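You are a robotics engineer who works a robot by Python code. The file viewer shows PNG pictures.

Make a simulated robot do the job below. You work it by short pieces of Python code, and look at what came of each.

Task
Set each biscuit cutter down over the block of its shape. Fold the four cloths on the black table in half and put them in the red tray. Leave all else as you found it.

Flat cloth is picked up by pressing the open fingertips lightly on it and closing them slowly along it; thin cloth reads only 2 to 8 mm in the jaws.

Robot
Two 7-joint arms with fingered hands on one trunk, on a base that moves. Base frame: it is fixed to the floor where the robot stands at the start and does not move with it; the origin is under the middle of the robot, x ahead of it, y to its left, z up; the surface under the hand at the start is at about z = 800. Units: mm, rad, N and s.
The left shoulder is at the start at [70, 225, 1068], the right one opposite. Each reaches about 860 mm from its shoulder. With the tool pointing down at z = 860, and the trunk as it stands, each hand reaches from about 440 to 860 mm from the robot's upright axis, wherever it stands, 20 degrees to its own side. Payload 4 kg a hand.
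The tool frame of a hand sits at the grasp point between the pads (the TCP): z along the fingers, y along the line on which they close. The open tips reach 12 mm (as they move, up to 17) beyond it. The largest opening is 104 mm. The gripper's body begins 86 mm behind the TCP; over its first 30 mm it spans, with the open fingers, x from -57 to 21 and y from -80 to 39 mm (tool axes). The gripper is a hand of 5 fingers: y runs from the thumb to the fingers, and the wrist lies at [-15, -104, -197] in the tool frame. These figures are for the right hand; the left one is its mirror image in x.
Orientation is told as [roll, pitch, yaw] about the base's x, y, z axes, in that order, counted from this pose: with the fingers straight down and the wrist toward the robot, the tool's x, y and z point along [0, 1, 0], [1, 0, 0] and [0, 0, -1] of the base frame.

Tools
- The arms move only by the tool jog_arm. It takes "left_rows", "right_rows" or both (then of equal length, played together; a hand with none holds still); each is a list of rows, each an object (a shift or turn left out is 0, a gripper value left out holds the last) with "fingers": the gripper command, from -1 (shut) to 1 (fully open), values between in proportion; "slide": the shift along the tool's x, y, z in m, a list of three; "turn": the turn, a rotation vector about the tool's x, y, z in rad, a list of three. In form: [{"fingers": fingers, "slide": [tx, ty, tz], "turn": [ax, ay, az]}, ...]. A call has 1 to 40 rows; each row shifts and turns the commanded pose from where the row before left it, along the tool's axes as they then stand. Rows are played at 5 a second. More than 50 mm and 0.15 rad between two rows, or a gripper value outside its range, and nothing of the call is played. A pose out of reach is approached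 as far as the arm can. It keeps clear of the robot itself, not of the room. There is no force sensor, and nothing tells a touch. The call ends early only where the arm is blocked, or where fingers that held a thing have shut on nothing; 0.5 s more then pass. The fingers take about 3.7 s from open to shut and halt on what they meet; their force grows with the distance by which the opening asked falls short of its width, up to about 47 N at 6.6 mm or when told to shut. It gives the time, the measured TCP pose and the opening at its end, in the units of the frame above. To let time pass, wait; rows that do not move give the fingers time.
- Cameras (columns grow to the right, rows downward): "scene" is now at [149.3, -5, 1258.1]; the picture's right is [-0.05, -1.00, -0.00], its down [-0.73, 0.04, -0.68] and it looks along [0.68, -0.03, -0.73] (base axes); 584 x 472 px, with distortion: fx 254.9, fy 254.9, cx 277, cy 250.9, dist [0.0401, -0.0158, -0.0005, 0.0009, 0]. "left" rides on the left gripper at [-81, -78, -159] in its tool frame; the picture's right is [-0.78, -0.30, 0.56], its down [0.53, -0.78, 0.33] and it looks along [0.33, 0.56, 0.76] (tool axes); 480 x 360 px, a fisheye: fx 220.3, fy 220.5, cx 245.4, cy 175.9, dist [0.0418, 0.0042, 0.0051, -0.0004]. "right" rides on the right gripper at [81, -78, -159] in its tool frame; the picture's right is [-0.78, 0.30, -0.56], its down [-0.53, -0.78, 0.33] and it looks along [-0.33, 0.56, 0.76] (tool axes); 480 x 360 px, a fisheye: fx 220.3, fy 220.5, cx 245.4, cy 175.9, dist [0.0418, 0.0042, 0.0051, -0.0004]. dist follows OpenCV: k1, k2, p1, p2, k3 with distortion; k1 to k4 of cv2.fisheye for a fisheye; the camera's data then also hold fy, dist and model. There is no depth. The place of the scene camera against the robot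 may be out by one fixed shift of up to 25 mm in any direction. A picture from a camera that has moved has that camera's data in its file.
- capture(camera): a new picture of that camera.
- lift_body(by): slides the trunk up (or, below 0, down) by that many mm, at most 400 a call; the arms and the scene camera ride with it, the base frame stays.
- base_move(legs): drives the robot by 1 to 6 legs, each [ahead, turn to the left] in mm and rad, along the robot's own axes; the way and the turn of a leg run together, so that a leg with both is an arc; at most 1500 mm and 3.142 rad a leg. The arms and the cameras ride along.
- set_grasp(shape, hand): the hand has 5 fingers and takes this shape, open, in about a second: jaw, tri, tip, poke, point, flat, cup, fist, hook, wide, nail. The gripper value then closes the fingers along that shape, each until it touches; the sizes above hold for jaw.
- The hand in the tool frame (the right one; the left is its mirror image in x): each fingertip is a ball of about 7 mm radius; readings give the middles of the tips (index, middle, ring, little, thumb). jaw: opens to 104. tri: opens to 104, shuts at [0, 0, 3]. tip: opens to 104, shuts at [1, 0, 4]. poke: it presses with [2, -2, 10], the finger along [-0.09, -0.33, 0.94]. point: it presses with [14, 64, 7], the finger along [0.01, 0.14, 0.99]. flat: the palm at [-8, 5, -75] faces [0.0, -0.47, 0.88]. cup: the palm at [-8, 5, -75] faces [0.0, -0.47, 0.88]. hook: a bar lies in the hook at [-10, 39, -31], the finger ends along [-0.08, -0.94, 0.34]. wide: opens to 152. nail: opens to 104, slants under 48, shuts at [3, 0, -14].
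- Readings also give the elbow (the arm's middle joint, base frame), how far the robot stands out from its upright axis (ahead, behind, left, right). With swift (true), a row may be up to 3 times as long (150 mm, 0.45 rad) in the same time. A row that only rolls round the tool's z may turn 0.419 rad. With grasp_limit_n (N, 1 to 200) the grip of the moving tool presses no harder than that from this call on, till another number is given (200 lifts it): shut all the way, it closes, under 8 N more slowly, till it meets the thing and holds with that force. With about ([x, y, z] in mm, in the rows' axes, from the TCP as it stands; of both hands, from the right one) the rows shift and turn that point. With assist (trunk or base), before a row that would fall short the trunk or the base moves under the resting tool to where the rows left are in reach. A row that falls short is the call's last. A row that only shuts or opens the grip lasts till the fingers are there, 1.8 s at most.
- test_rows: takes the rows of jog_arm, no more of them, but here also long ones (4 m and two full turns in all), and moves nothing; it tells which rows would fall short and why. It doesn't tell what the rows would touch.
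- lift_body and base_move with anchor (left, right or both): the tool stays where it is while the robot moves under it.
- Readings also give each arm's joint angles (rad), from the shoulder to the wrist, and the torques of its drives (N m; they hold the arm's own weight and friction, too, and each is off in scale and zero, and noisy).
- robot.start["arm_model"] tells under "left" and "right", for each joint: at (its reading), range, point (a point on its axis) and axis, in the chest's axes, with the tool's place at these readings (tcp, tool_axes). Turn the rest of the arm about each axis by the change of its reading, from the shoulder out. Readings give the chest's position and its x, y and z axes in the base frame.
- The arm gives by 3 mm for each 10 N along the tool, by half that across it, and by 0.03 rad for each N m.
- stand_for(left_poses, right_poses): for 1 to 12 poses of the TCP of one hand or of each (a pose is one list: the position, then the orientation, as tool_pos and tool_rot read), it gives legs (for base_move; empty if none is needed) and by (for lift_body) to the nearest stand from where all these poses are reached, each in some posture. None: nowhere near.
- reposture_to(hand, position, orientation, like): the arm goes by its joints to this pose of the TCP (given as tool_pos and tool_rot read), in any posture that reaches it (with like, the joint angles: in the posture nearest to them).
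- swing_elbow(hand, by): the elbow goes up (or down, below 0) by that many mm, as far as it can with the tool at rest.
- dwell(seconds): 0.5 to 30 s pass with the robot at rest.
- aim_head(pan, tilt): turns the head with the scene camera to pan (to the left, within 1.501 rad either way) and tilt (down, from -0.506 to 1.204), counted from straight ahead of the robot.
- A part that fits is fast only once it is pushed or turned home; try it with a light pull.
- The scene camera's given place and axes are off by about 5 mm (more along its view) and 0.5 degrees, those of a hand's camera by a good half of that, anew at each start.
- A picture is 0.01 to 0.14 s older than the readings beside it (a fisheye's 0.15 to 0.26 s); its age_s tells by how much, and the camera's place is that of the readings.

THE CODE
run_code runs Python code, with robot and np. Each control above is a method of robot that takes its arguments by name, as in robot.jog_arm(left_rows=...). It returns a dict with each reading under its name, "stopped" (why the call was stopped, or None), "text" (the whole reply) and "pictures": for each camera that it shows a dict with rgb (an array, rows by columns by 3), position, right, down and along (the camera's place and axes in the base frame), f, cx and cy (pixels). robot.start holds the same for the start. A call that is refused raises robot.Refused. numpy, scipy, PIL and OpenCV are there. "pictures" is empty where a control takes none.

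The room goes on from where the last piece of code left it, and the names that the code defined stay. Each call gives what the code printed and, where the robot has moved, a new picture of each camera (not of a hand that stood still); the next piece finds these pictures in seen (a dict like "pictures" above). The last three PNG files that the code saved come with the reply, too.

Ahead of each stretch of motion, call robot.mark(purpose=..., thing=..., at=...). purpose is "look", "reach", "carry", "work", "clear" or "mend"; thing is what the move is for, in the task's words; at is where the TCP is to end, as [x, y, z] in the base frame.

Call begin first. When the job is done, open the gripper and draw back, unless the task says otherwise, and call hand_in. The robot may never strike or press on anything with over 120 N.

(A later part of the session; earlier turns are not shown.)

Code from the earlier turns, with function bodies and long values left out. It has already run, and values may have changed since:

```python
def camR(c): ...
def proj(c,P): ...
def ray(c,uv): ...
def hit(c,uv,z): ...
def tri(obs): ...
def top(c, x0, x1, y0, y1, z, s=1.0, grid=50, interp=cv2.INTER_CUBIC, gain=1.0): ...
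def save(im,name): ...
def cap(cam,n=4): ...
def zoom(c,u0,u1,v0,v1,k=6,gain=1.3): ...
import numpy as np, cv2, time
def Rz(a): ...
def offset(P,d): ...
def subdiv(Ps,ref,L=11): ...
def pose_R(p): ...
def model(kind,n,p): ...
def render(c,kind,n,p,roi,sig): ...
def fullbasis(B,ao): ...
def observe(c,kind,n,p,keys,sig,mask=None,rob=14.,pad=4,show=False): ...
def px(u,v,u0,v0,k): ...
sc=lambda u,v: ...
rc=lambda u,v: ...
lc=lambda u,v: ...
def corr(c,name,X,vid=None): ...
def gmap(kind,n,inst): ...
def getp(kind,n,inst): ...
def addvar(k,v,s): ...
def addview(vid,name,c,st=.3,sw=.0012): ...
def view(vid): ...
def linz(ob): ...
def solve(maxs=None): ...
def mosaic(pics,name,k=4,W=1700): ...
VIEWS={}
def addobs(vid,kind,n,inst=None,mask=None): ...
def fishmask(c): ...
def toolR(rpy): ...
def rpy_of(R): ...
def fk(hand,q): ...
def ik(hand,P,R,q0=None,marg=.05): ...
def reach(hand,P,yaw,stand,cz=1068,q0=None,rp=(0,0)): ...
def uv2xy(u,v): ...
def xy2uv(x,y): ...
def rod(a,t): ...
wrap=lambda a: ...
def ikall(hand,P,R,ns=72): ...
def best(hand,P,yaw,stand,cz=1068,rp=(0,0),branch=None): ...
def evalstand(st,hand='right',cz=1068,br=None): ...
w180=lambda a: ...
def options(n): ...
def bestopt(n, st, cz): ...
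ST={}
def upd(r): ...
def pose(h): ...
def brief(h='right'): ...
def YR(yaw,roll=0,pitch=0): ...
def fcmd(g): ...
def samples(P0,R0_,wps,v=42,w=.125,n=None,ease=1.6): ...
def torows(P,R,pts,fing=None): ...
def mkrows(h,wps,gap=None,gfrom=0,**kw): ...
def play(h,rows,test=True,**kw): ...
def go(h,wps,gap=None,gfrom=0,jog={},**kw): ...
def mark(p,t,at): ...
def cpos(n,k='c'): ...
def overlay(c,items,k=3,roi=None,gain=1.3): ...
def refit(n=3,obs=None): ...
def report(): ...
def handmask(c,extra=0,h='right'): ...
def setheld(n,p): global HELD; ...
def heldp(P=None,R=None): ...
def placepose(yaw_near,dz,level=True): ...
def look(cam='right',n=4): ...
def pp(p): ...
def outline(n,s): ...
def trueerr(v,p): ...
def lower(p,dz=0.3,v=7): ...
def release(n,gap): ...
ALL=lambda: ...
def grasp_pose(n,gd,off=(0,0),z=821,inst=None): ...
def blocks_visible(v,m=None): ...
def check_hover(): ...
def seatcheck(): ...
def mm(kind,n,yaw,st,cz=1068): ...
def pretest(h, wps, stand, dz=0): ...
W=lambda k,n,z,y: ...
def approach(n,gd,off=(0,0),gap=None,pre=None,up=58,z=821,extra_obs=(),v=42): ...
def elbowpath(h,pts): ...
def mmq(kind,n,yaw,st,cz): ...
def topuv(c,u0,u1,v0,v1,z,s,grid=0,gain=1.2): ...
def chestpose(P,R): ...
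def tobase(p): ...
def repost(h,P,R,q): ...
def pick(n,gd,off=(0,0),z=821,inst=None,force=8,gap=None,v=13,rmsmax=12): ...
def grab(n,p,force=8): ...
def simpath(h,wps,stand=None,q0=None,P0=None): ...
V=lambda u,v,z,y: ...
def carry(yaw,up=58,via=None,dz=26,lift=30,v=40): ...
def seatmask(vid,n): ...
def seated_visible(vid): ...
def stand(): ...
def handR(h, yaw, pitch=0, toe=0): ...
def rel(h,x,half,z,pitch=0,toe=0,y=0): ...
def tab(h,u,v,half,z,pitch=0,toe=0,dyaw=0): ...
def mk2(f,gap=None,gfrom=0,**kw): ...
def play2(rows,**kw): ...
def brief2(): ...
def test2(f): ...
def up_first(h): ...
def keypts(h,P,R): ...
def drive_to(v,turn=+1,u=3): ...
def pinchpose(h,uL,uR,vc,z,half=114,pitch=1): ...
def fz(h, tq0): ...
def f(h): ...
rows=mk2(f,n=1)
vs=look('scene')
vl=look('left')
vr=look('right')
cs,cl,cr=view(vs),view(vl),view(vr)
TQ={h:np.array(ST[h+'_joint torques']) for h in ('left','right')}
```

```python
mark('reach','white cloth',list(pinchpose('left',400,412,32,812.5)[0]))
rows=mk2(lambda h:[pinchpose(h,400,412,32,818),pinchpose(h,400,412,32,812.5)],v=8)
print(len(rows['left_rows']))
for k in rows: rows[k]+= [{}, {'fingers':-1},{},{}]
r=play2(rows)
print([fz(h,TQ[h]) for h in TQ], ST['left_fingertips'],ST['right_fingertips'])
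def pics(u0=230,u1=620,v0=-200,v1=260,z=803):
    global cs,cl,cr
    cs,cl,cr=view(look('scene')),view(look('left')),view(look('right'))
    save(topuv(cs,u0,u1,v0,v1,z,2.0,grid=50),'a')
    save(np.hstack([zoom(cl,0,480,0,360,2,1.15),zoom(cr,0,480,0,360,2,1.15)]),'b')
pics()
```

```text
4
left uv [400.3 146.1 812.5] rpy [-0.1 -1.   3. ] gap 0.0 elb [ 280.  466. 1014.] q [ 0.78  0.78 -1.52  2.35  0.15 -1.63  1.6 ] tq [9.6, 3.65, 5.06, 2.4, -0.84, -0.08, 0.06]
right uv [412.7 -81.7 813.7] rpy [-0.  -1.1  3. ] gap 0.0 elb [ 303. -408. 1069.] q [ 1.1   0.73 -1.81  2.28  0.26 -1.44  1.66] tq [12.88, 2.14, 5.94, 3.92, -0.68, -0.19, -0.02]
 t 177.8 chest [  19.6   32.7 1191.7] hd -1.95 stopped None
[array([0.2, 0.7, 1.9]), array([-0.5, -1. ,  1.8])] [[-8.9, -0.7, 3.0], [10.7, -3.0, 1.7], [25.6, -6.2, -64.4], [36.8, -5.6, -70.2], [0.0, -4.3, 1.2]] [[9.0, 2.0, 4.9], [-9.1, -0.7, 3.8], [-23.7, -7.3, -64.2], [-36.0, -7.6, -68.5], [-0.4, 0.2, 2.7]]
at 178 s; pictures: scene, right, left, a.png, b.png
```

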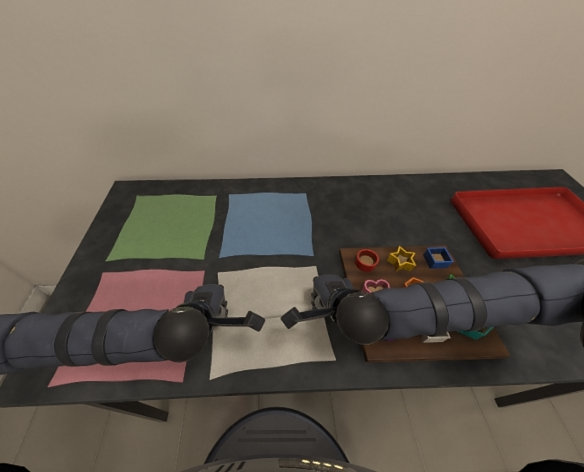

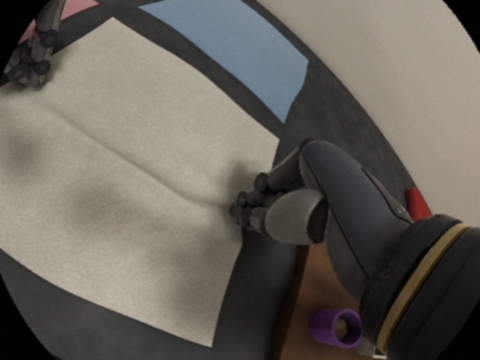

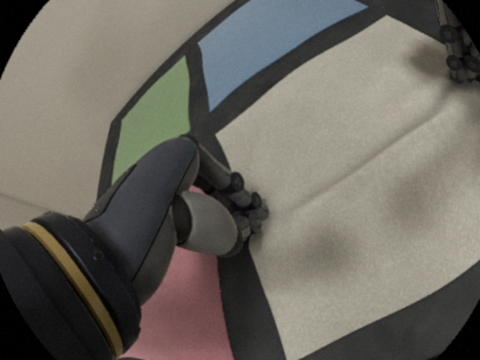

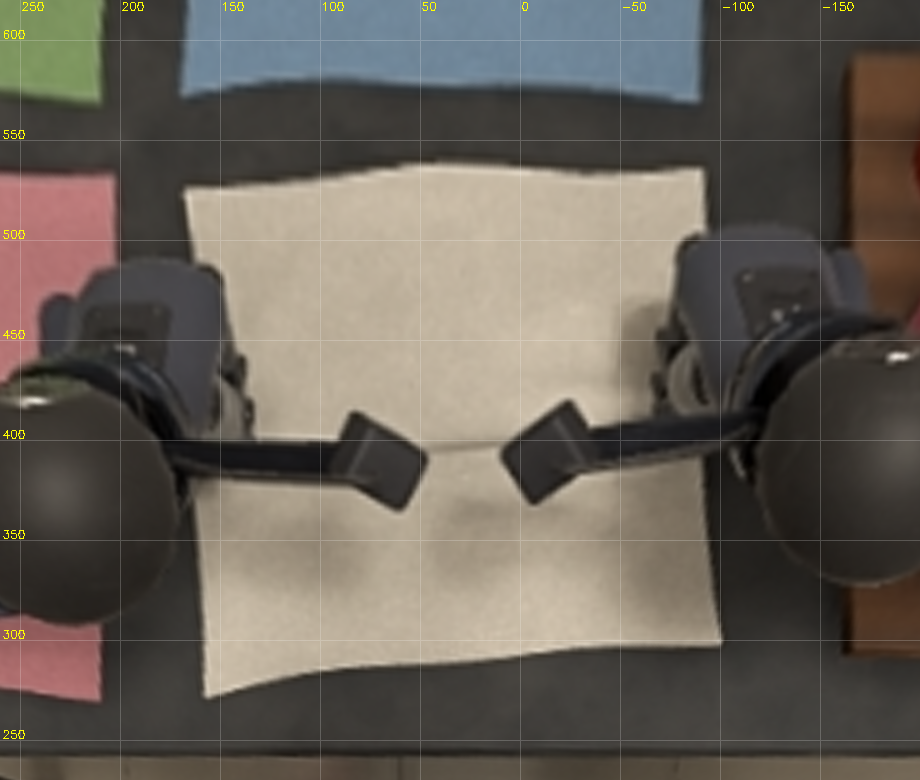

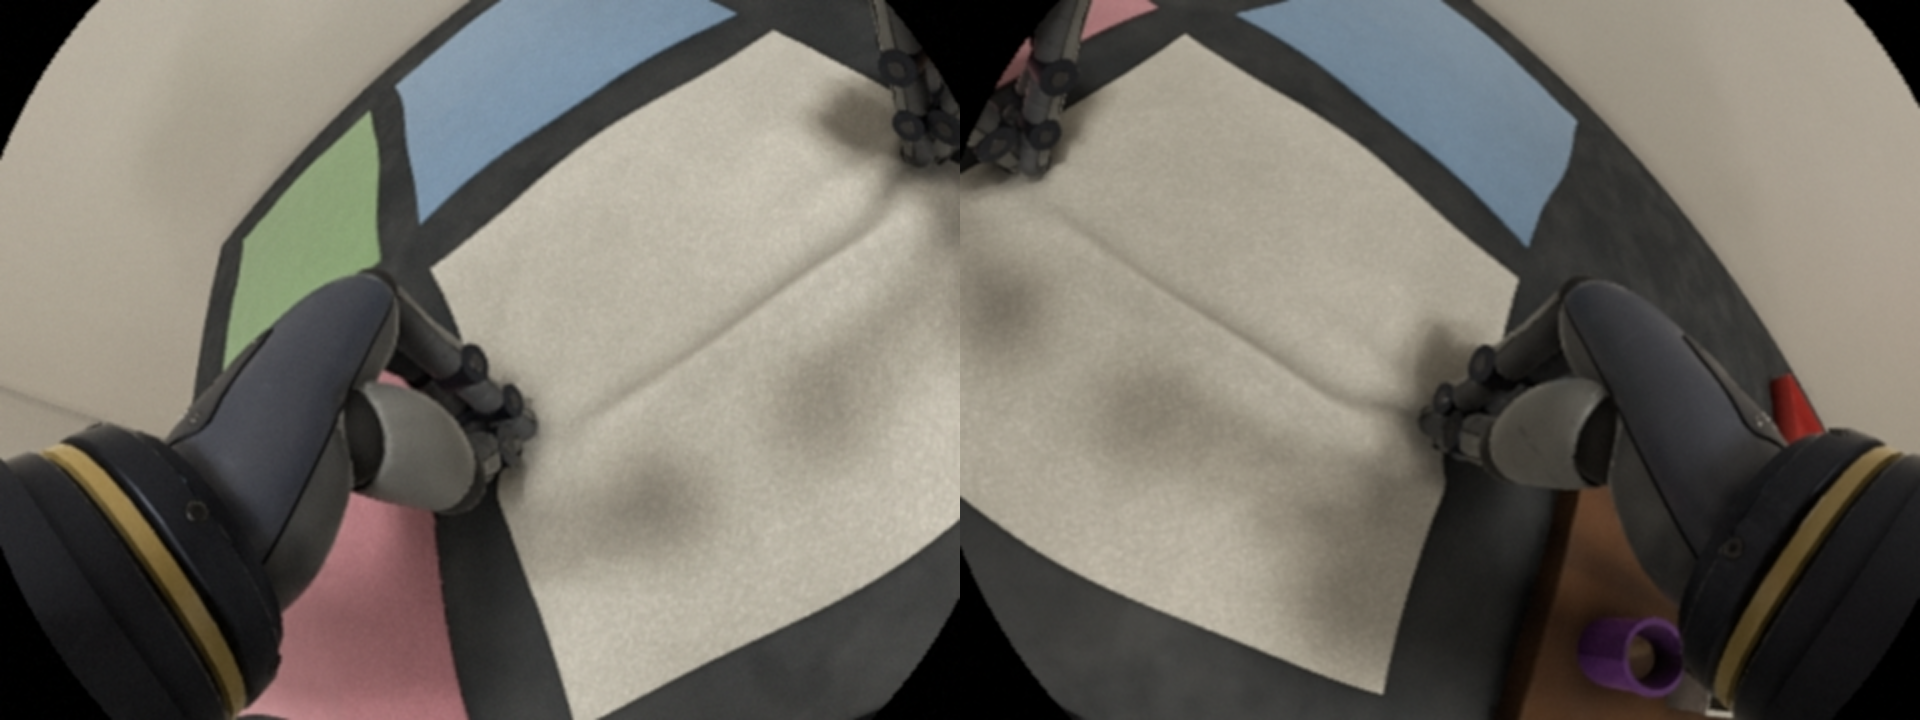

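```python
names=[k for k,v in globals().items() if isinstance(v,(list,dict)) and len(v)>20 and not k.startswith('_')]
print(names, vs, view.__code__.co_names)
ims=[]
for i in range(vs-12,vs+6):
    try:
        c=view(i); print(i,c['rgb'].shape,np.round(c['position']))
    except Exception as e: print(i,e)
```

```text
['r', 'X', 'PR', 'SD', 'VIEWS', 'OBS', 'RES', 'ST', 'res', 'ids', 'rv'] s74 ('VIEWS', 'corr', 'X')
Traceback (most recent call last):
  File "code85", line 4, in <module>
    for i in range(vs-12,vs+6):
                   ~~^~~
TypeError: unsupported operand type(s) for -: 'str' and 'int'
at 178 s; pictures: none, as the robot has not moved
```

```python
ks=list(VIEWS.keys())[-22:]
for k in ks: print(k,np.round(xy2uv(*view(k)['position'][:2])),round(view(k)['position'][2]))
sk=[k for k in ks if k.startswith('s')][-6:]
save(np.vstack([np.hstack([topuv(view(k),250,570,-130,200,803,1.7,grid=50) for k in sk[:3]]),np.hstack([topuv(view(k),250,570,-130,200,803,1.7,grid=50) for k in sk[3:]])]),'a')
print(sk)
save(np.hstack([zoom(cl,210,320,160,270,7,1.4),zoom(cr,170,280,160,270,7,1.4)]),'b')
save(np.hstack([zoom(cr,0,70,20,130,7,1.5),zoom(cl,410,480,20,130,7,1.5)]),'c')
```

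```text
r58 [ 260. -383.] 1000
r59 [  399. -1043.] 1016
r60 [  396. -1044.] 980
r61 [  396. -1044.] 980
r62 [ 324. -221.] 1024
r63 [ 327. -221.] 1000
r64 [ 326. -221.] 1058
s65 [ 139. -552.] 1371
l66 [ 515. -416.] 1299
s67 [155.  29.] 1364
r68 [359. -17.] 1066
l69 [364.  65.] 1063
s70 [155.  29.] 1365
s71 [155.  29.] 1365
l72 [330.  69.] 969
r73 [328.   3.] 971
s74 [155.  29.] 1365
l75 [329.  69.] 974
r76 [326.   3.] 976
s77 [155.  29.] 1365
l78 [325.  65.] 969
r79 [326.  -3.] 972
['s65', 's67', 's70', 's71', 's74', 's77']
at 178 s; pictures: a.png, b.png, c.png
```

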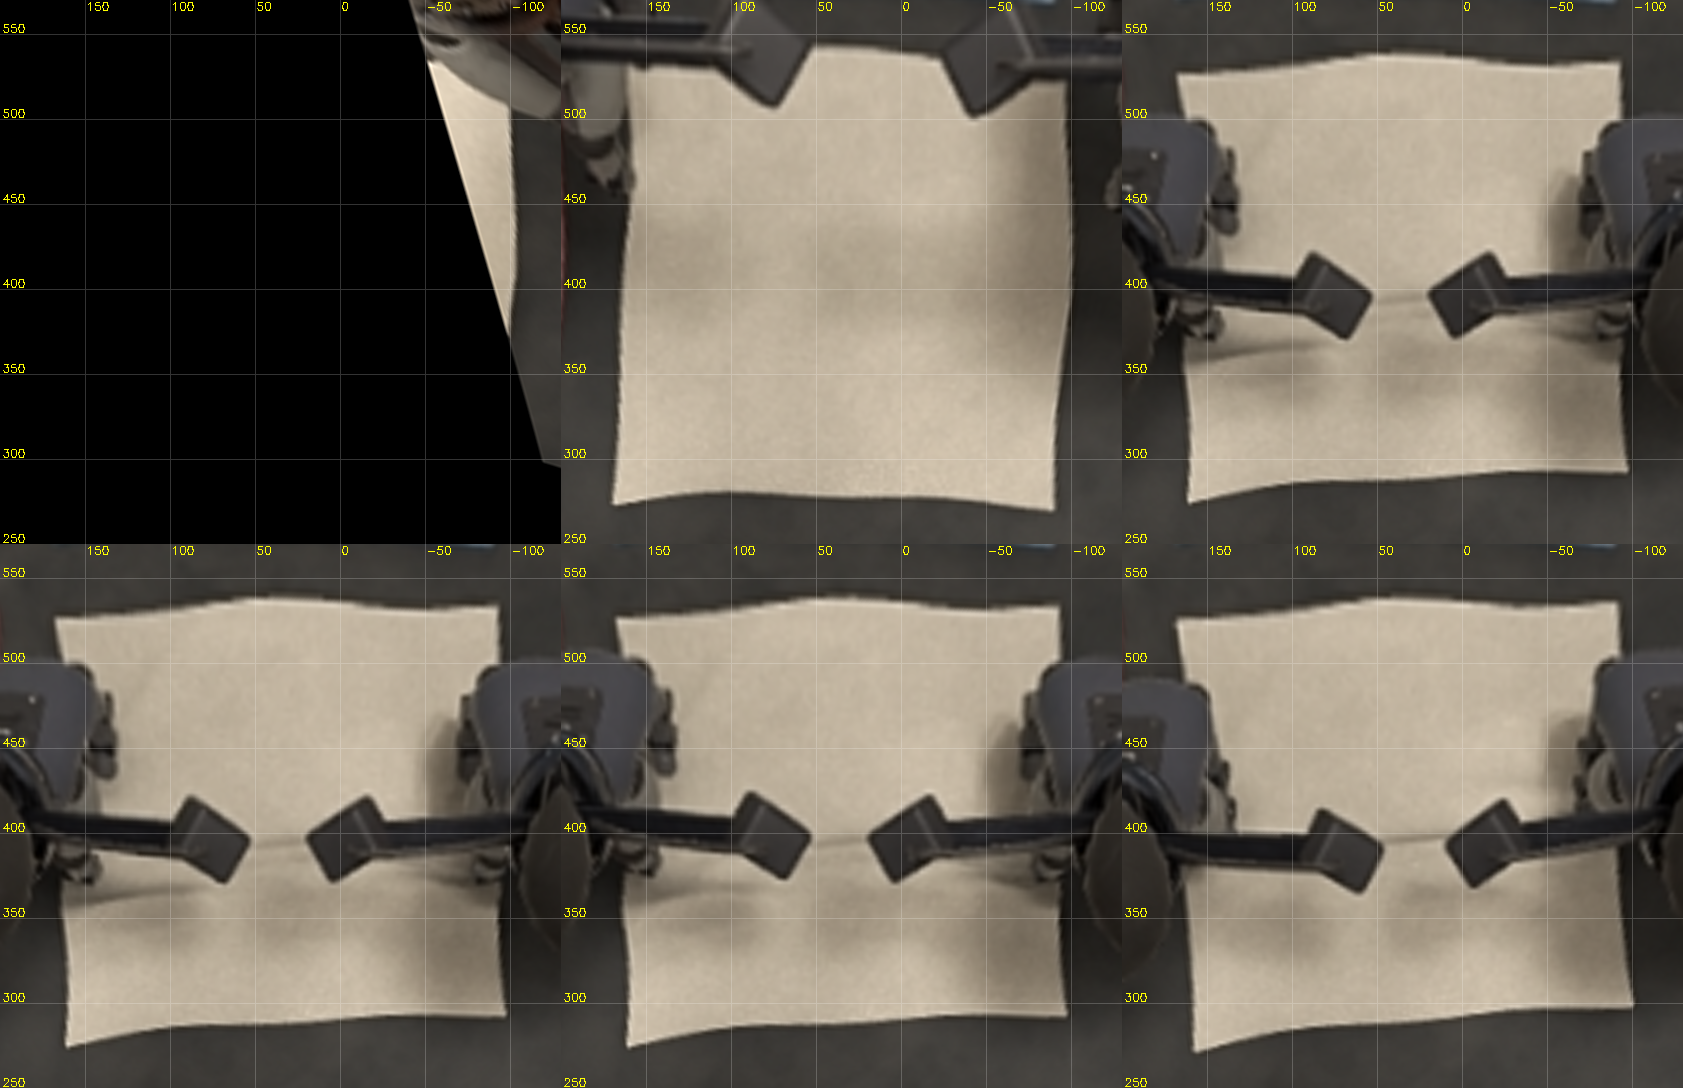

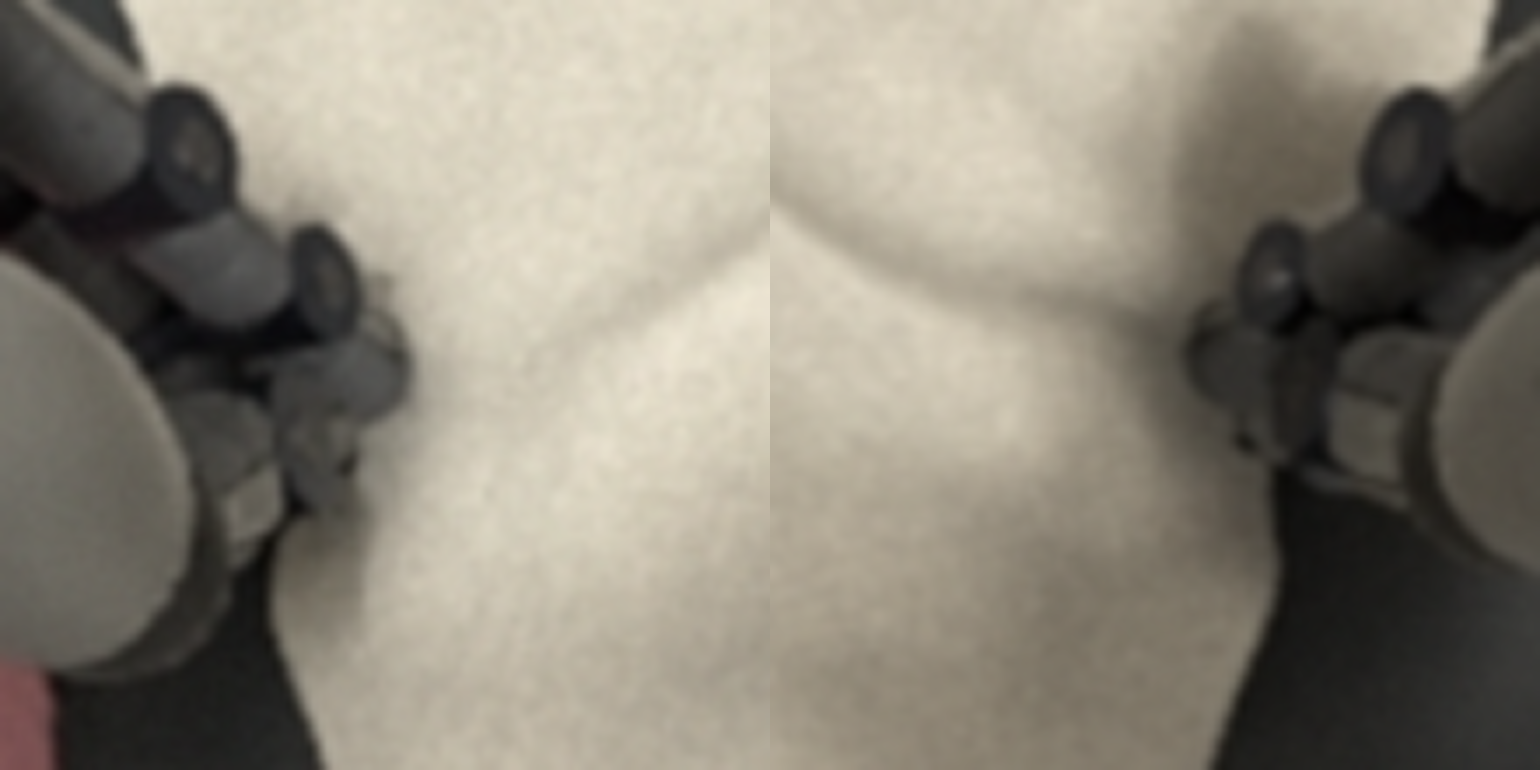

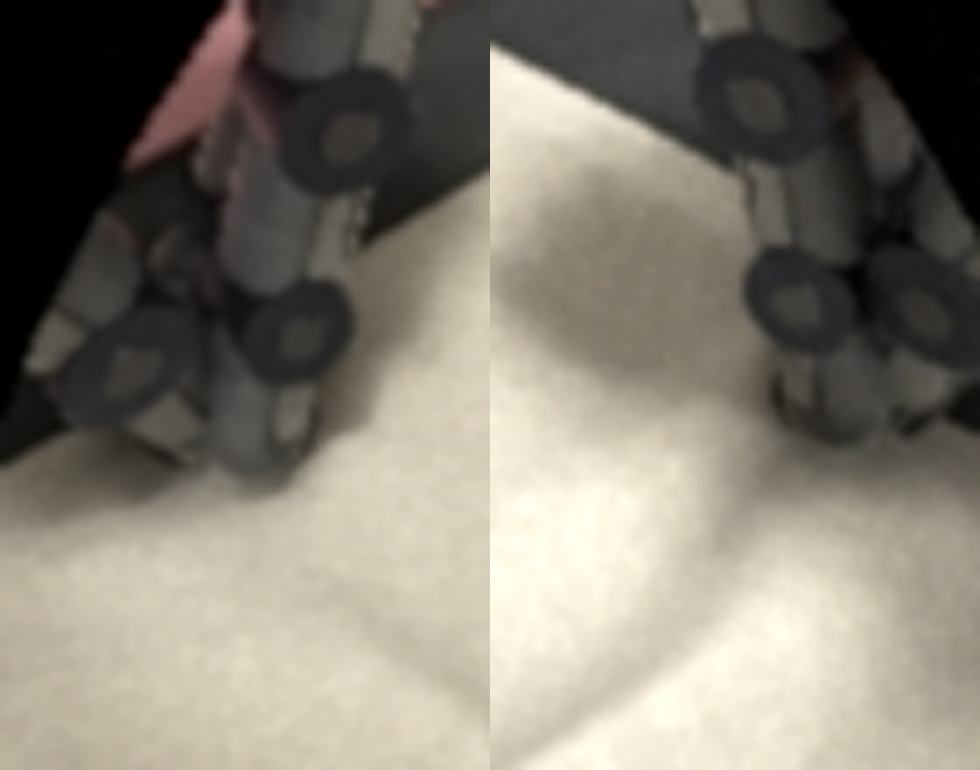

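```python
mark('mend','white cloth',list(pinchpose('left',400,412,32,828)[0]))
rows=mk2(lambda h:[pinchpose(h,400,412,32,828)],v=8)
r=play2(rows)
print(ST['left_fingertips'],ST['right_fingertips'])
pics()
TQ={h:np.array(ST[h+'_joint torques']) for h in ('left','right')}
```

```text
left uv [399.8 146.1 828.3] rpy [ 0. -1.  3.] gap 0.0 elb [ 283.  466. 1018.] q [ 0.79  0.78 -1.5   2.38  0.18 -1.66  1.59] tq [9.87, 3.0, 4.91, 2.6, -0.87, -0.02, 0.06]
right uv [411.6 -82.  827.5] rpy [ 0.  -1.1  3.1] gap 0.0 elb [ 304. -409. 1075.] q [ 1.12  0.74 -1.78  2.32  0.3  -1.47  1.65] tq [12.59, 1.78, 6.0, 3.81, -0.75, -0.2, -0.02]
 t 179.1 chest [  19.7   32.7 1191.7] hd -1.95 stopped None
[[-9.3, 1.0, 2.8], [10.7, -3.0, 1.7], [24.6, -2.7, -66.4], [36.5, -4.5, -71.3], [0.1, -2.4, 0.3]] [[9.2, 4.6, 4.5], [-8.8, 1.8, 4.1], [-24.6, -6.1, -61.9], [-36.0, -7.5, -67.6], [1.3, -3.0, 2.8]]
at 180 s; pictures: scene, right, left, a.png, b.png
```

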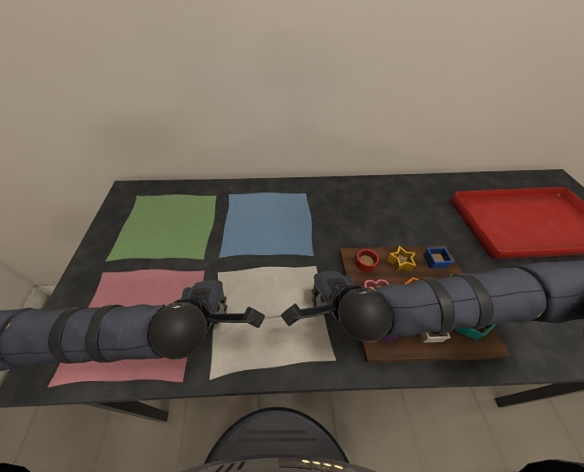

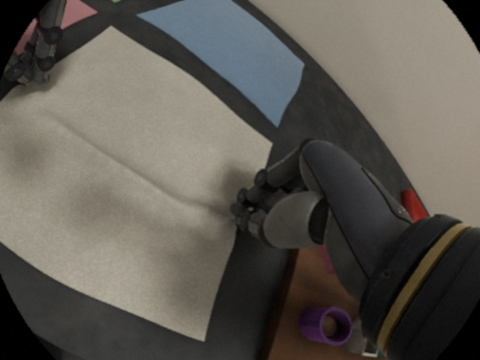

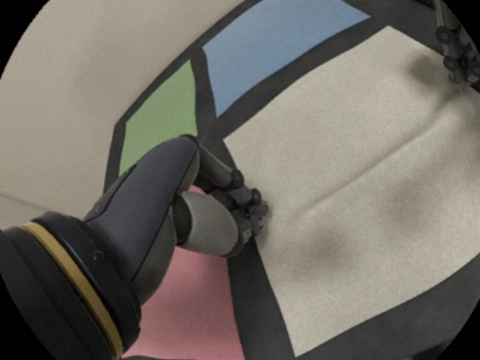

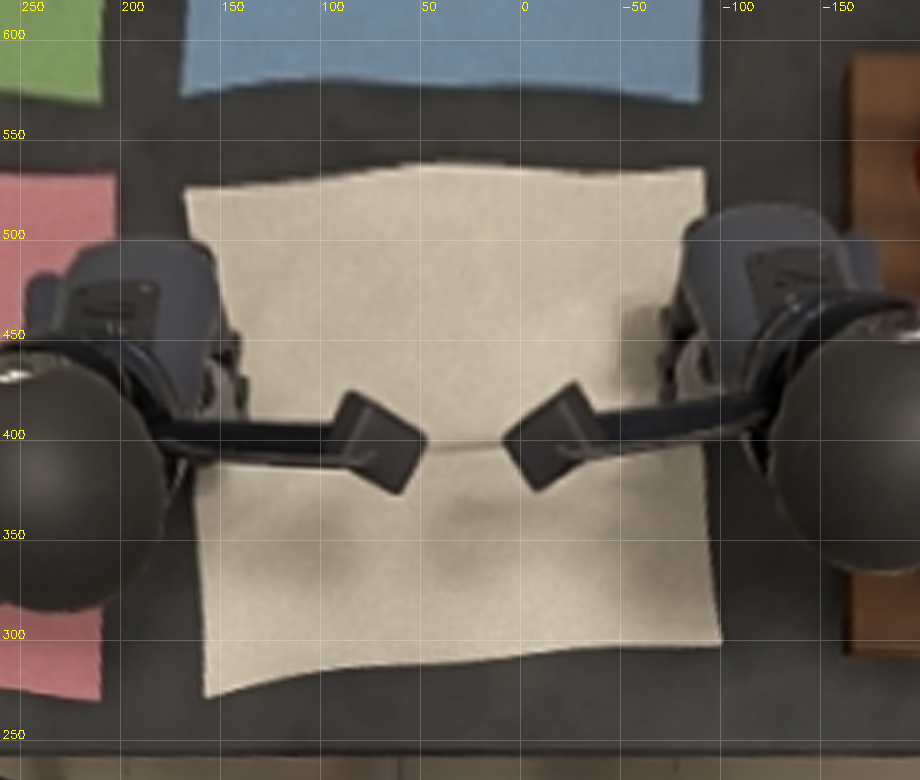

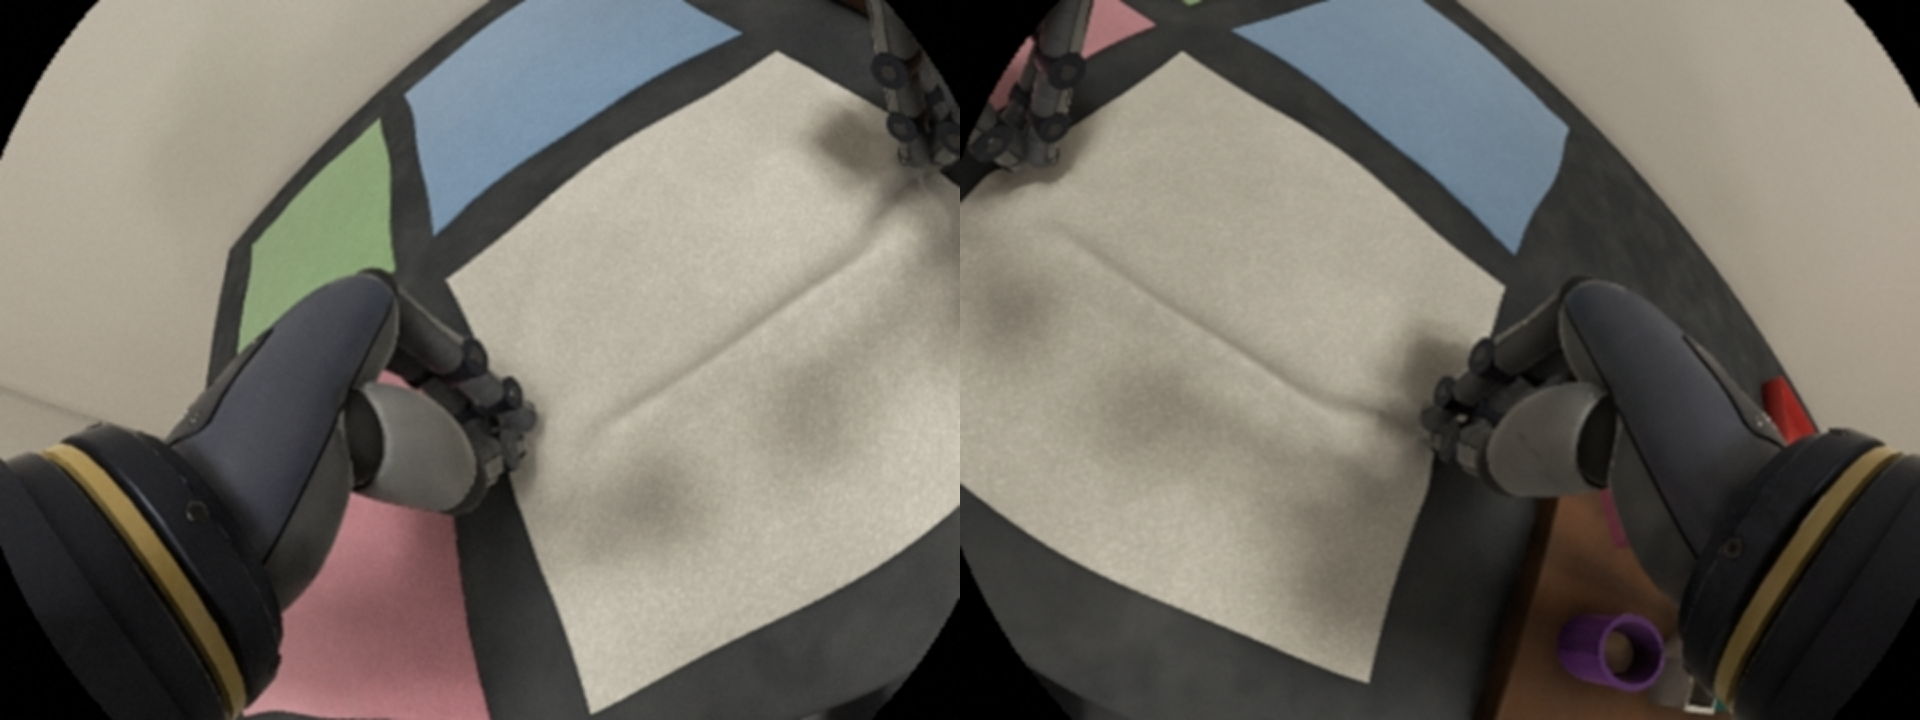

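```python
mark('mend','white cloth',list(pinchpose('left',400,412,32,810)[0]))
upd(robot.set_grasp(shape='jaw',hand='left')); upd(robot.set_grasp(shape='jaw',hand='right'))
TQ={h:np.array(ST[h+'_joint torques']) for h in ('left','right')}
rows=mk2(lambda h:[pinchpose(h,400,412,33,817,half=113)],n=2)
for k in rows:
    rows[k][0]['fingers']=fcmd(74)
    rows[k]+=[{},{},{}]
    rows[k]+=[{'slide':[0,0,0.004]},{'slide':[0,0,0.003]}]
r=play2(rows)
print([fz(h,TQ[h]) for h in TQ], ST['left_fingertips'],ST['right_fingertips'])
pics()
```

```text
left uv [400.8 145.8 812.3] rpy [-0.1 -1.   3. ] gap 73.7 elb [ 279.  465. 1013.] q [ 0.77  0.78 -1.51  2.34  0.14 -1.62  1.6 ] tq [8.64, 3.39, 3.79, 1.92, -0.29, -0.16, -0.03]
right uv [413.5 -79.5 813.1] rpy [ 0.1 -1.1  3. ] gap 71.5 elb [ 306. -405. 1070.] q [ 1.1   0.72 -1.81  2.28  0.27 -1.44  1.67] tq [10.34, 1.99, 3.71, 3.74, 0.25, 0.01, -0.16]
 t 183.6 chest [  19.2   32.8 1191.8] hd -1.94 stopped None
[array([0.7, 0.3, 3.1]), array([ 1.7, -1.5,  6.6])] [[-5.9, 43.3, 3.9], [10.8, 44.0, 3.7], [26.9, 45.4, 0.4], [42.5, 45.9, -14.0], [0.8, -44.5, 2.6]] [[5.9, 44.5, 4.1], [-11.4, 44.5, 3.7], [-27.0, 44.9, 1.1], [-43.9, 45.8, -14.0], [0.3, -42.2, 2.3]]
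at 184 s; pictures: scene, right, left, a.png, b.png
```

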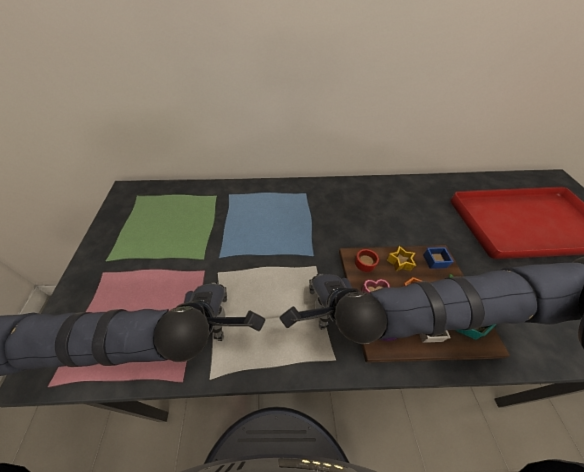

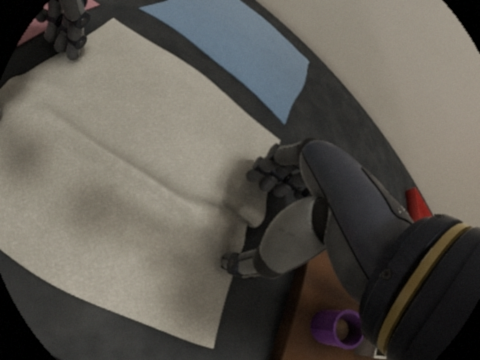

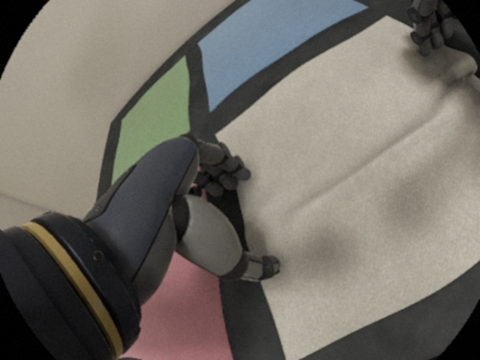

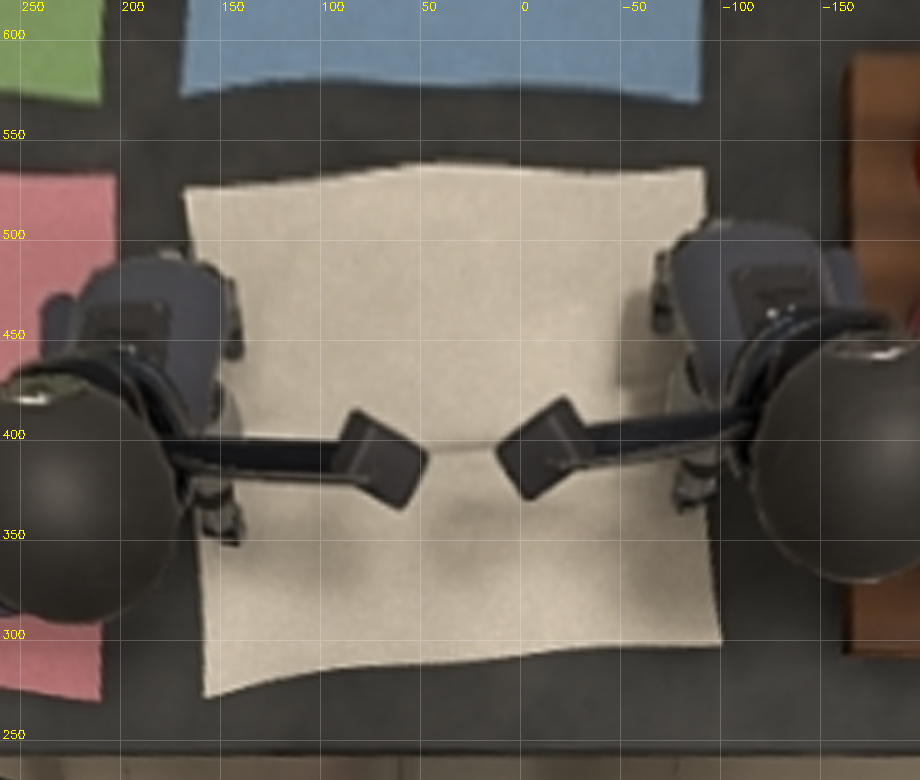

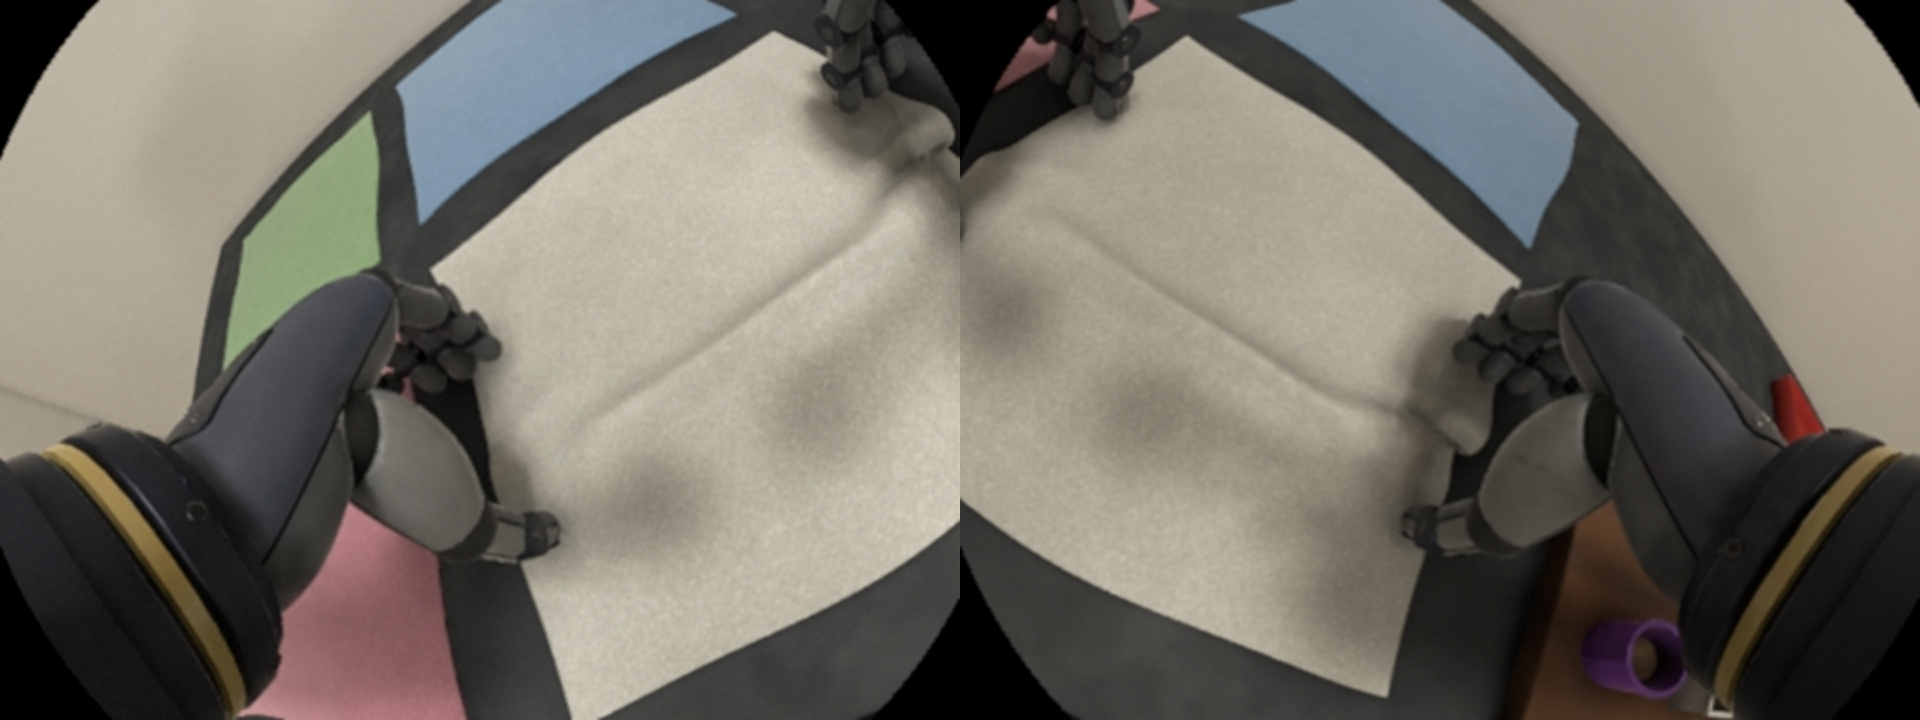

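```python
mark('reach','white cloth',list(pinchpose('left',400,412,33,810)[0]))
rows={'left_rows':[{'slide':[0,0,0.001],'fingers':-1}]+[{}]*15,'right_rows':[{'fingers':-1}]+[{}]*15}
r=play2(rows)
print([fz(h,TQ[h]) for h in TQ], ST['left_fingertips'],ST['right_fingertips'])
pics()
```

```text
left uv [402.2 145.3 812.1] rpy [ 0.1 -1.5  3.1] gap 0.0 elb [ 280.  464. 1012.] q [ 0.77  0.77 -1.51  2.34  0.13 -1.63  1.6 ] tq [6.56, 4.01, 2.61, 1.18, 0.45, -0.05, -0.08]
right uv [413.  -79.8 814. ] rpy [ 0.2 -1.4  3. ] gap 0.0 elb [ 305. -406. 1070.] q [ 1.1   0.72 -1.81  2.28  0.26 -1.44  1.67] tq [9.88, 2.09, 3.76, 3.12, 0.15, 0.0, -0.08]
 t 190.0 chest [  18.9   32.7 1191.6] hd -1.95 stopped None
[array([ 1.9, -0.2,  7.3]), array([ 0.5, -2. ,  8.7])] [[-5.5, 1.2, 4.5], [11.0, -4.9, 1.6], [28.0, -0.7, 1.3], [43.1, 1.9, -12.1], [-2.5, -11.1, 1.6]] [[6.0, 1.0, 3.9], [-10.5, -4.9, 1.7], [-26.4, 0.1, -0.7], [-43.0, 1.5, -12.5], [2.8, -12.6, 1.3]]
at 190 s; pictures: scene, right, left, a.png, b.png
```

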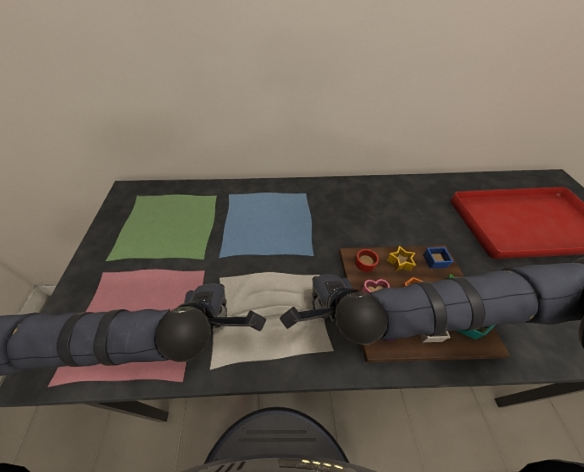

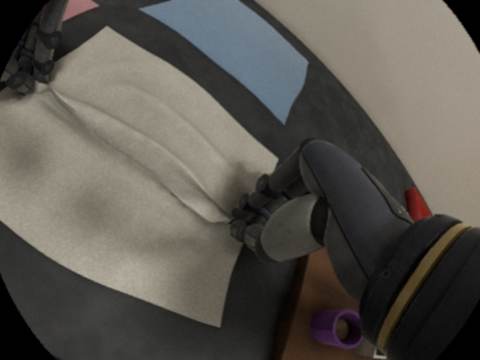

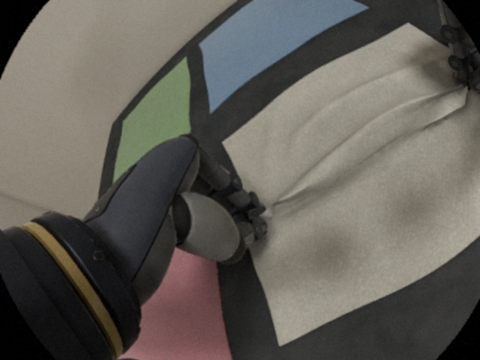

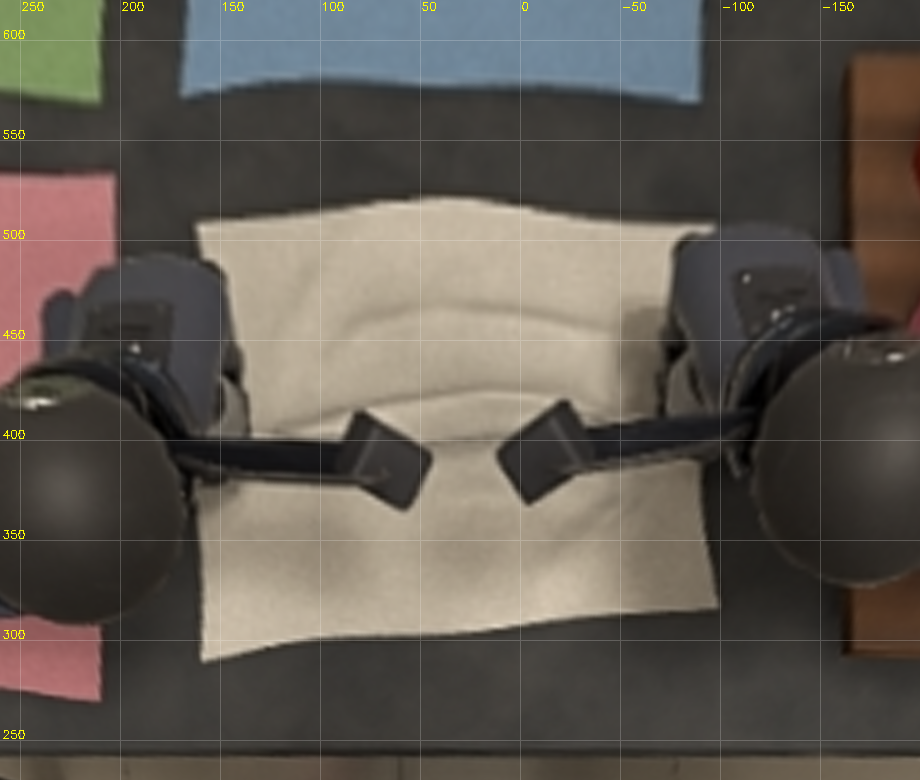

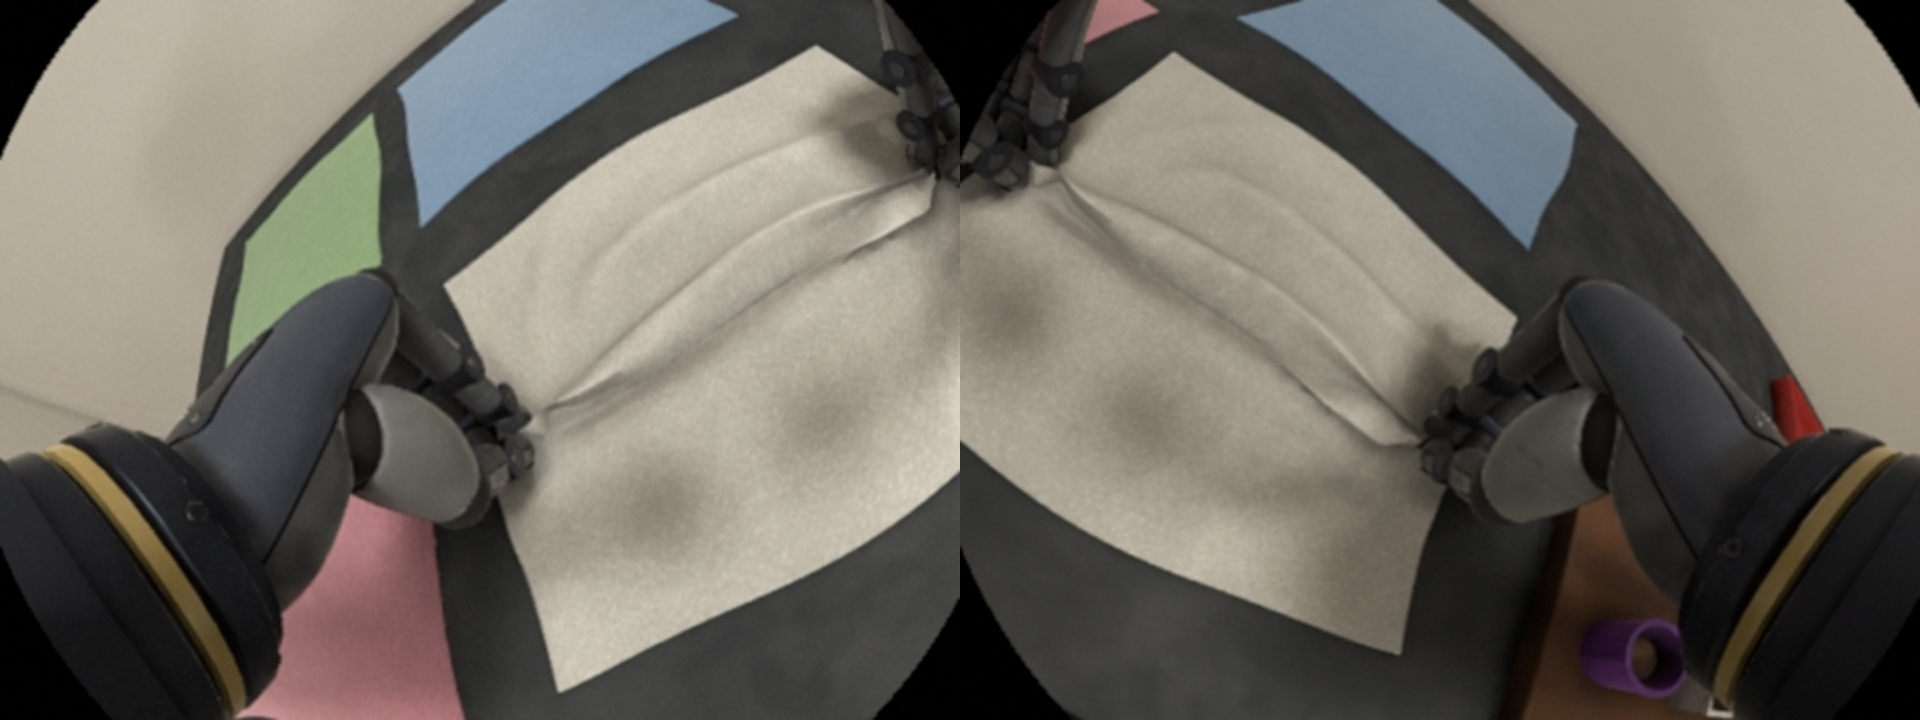

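```python
mark('work','white cloth',list(tab('left',425,33,113,875,1,0,1.5)[0]))
rows=mk2(lambda h:[pinchpose(h,401,412,33,825,half=113),tab(h,425,33,113,875,1,0,1.5)],v=16)
print(len(rows['left_rows']))
r=play2(rows)
print(ST['left_fingertips'],ST['right_fingertips'])
pics()
```

```text
6
left uv [420.7 146.2 872.3] rpy [ 0.2 -0.7  1.7] gap 0.0 elb [ 301.  466. 1038.] q [ 0.89  0.78 -1.4   2.41  0.35 -1.7   1.52] tq [10.73, 2.8, 5.44, 1.66, -0.94, -0.06, 0.13]
right uv [427.5 -80.3 871.7] rpy [-0.2 -0.7  1.5] gap 0.0 elb [ 318. -406. 1099.] q [ 1.22  0.72 -1.71  2.34  0.46 -1.53  1.63] tq [14.13, 1.42, 6.45, 3.2, -0.63, -0.1, -0.1]
 t 191.7 chest [  19.6   32.7 1191.4] hd -1.95 stopped None
[[-6.4, 2.4, 4.0], [11.0, -4.9, 1.6], [28.0, -0.7, 1.3], [43.1, 1.9, -12.1], [-2.5, -11.1, 1.6]] [[6.3, 2.5, 4.2], [-10.5, -4.9, 1.7], [-26.4, 0.1, -0.7], [-43.0, 1.5, -12.5], [1.2, -10.9, 1.9]]
at 192 s; pictures: scene, right, left, a.png, b.png
```

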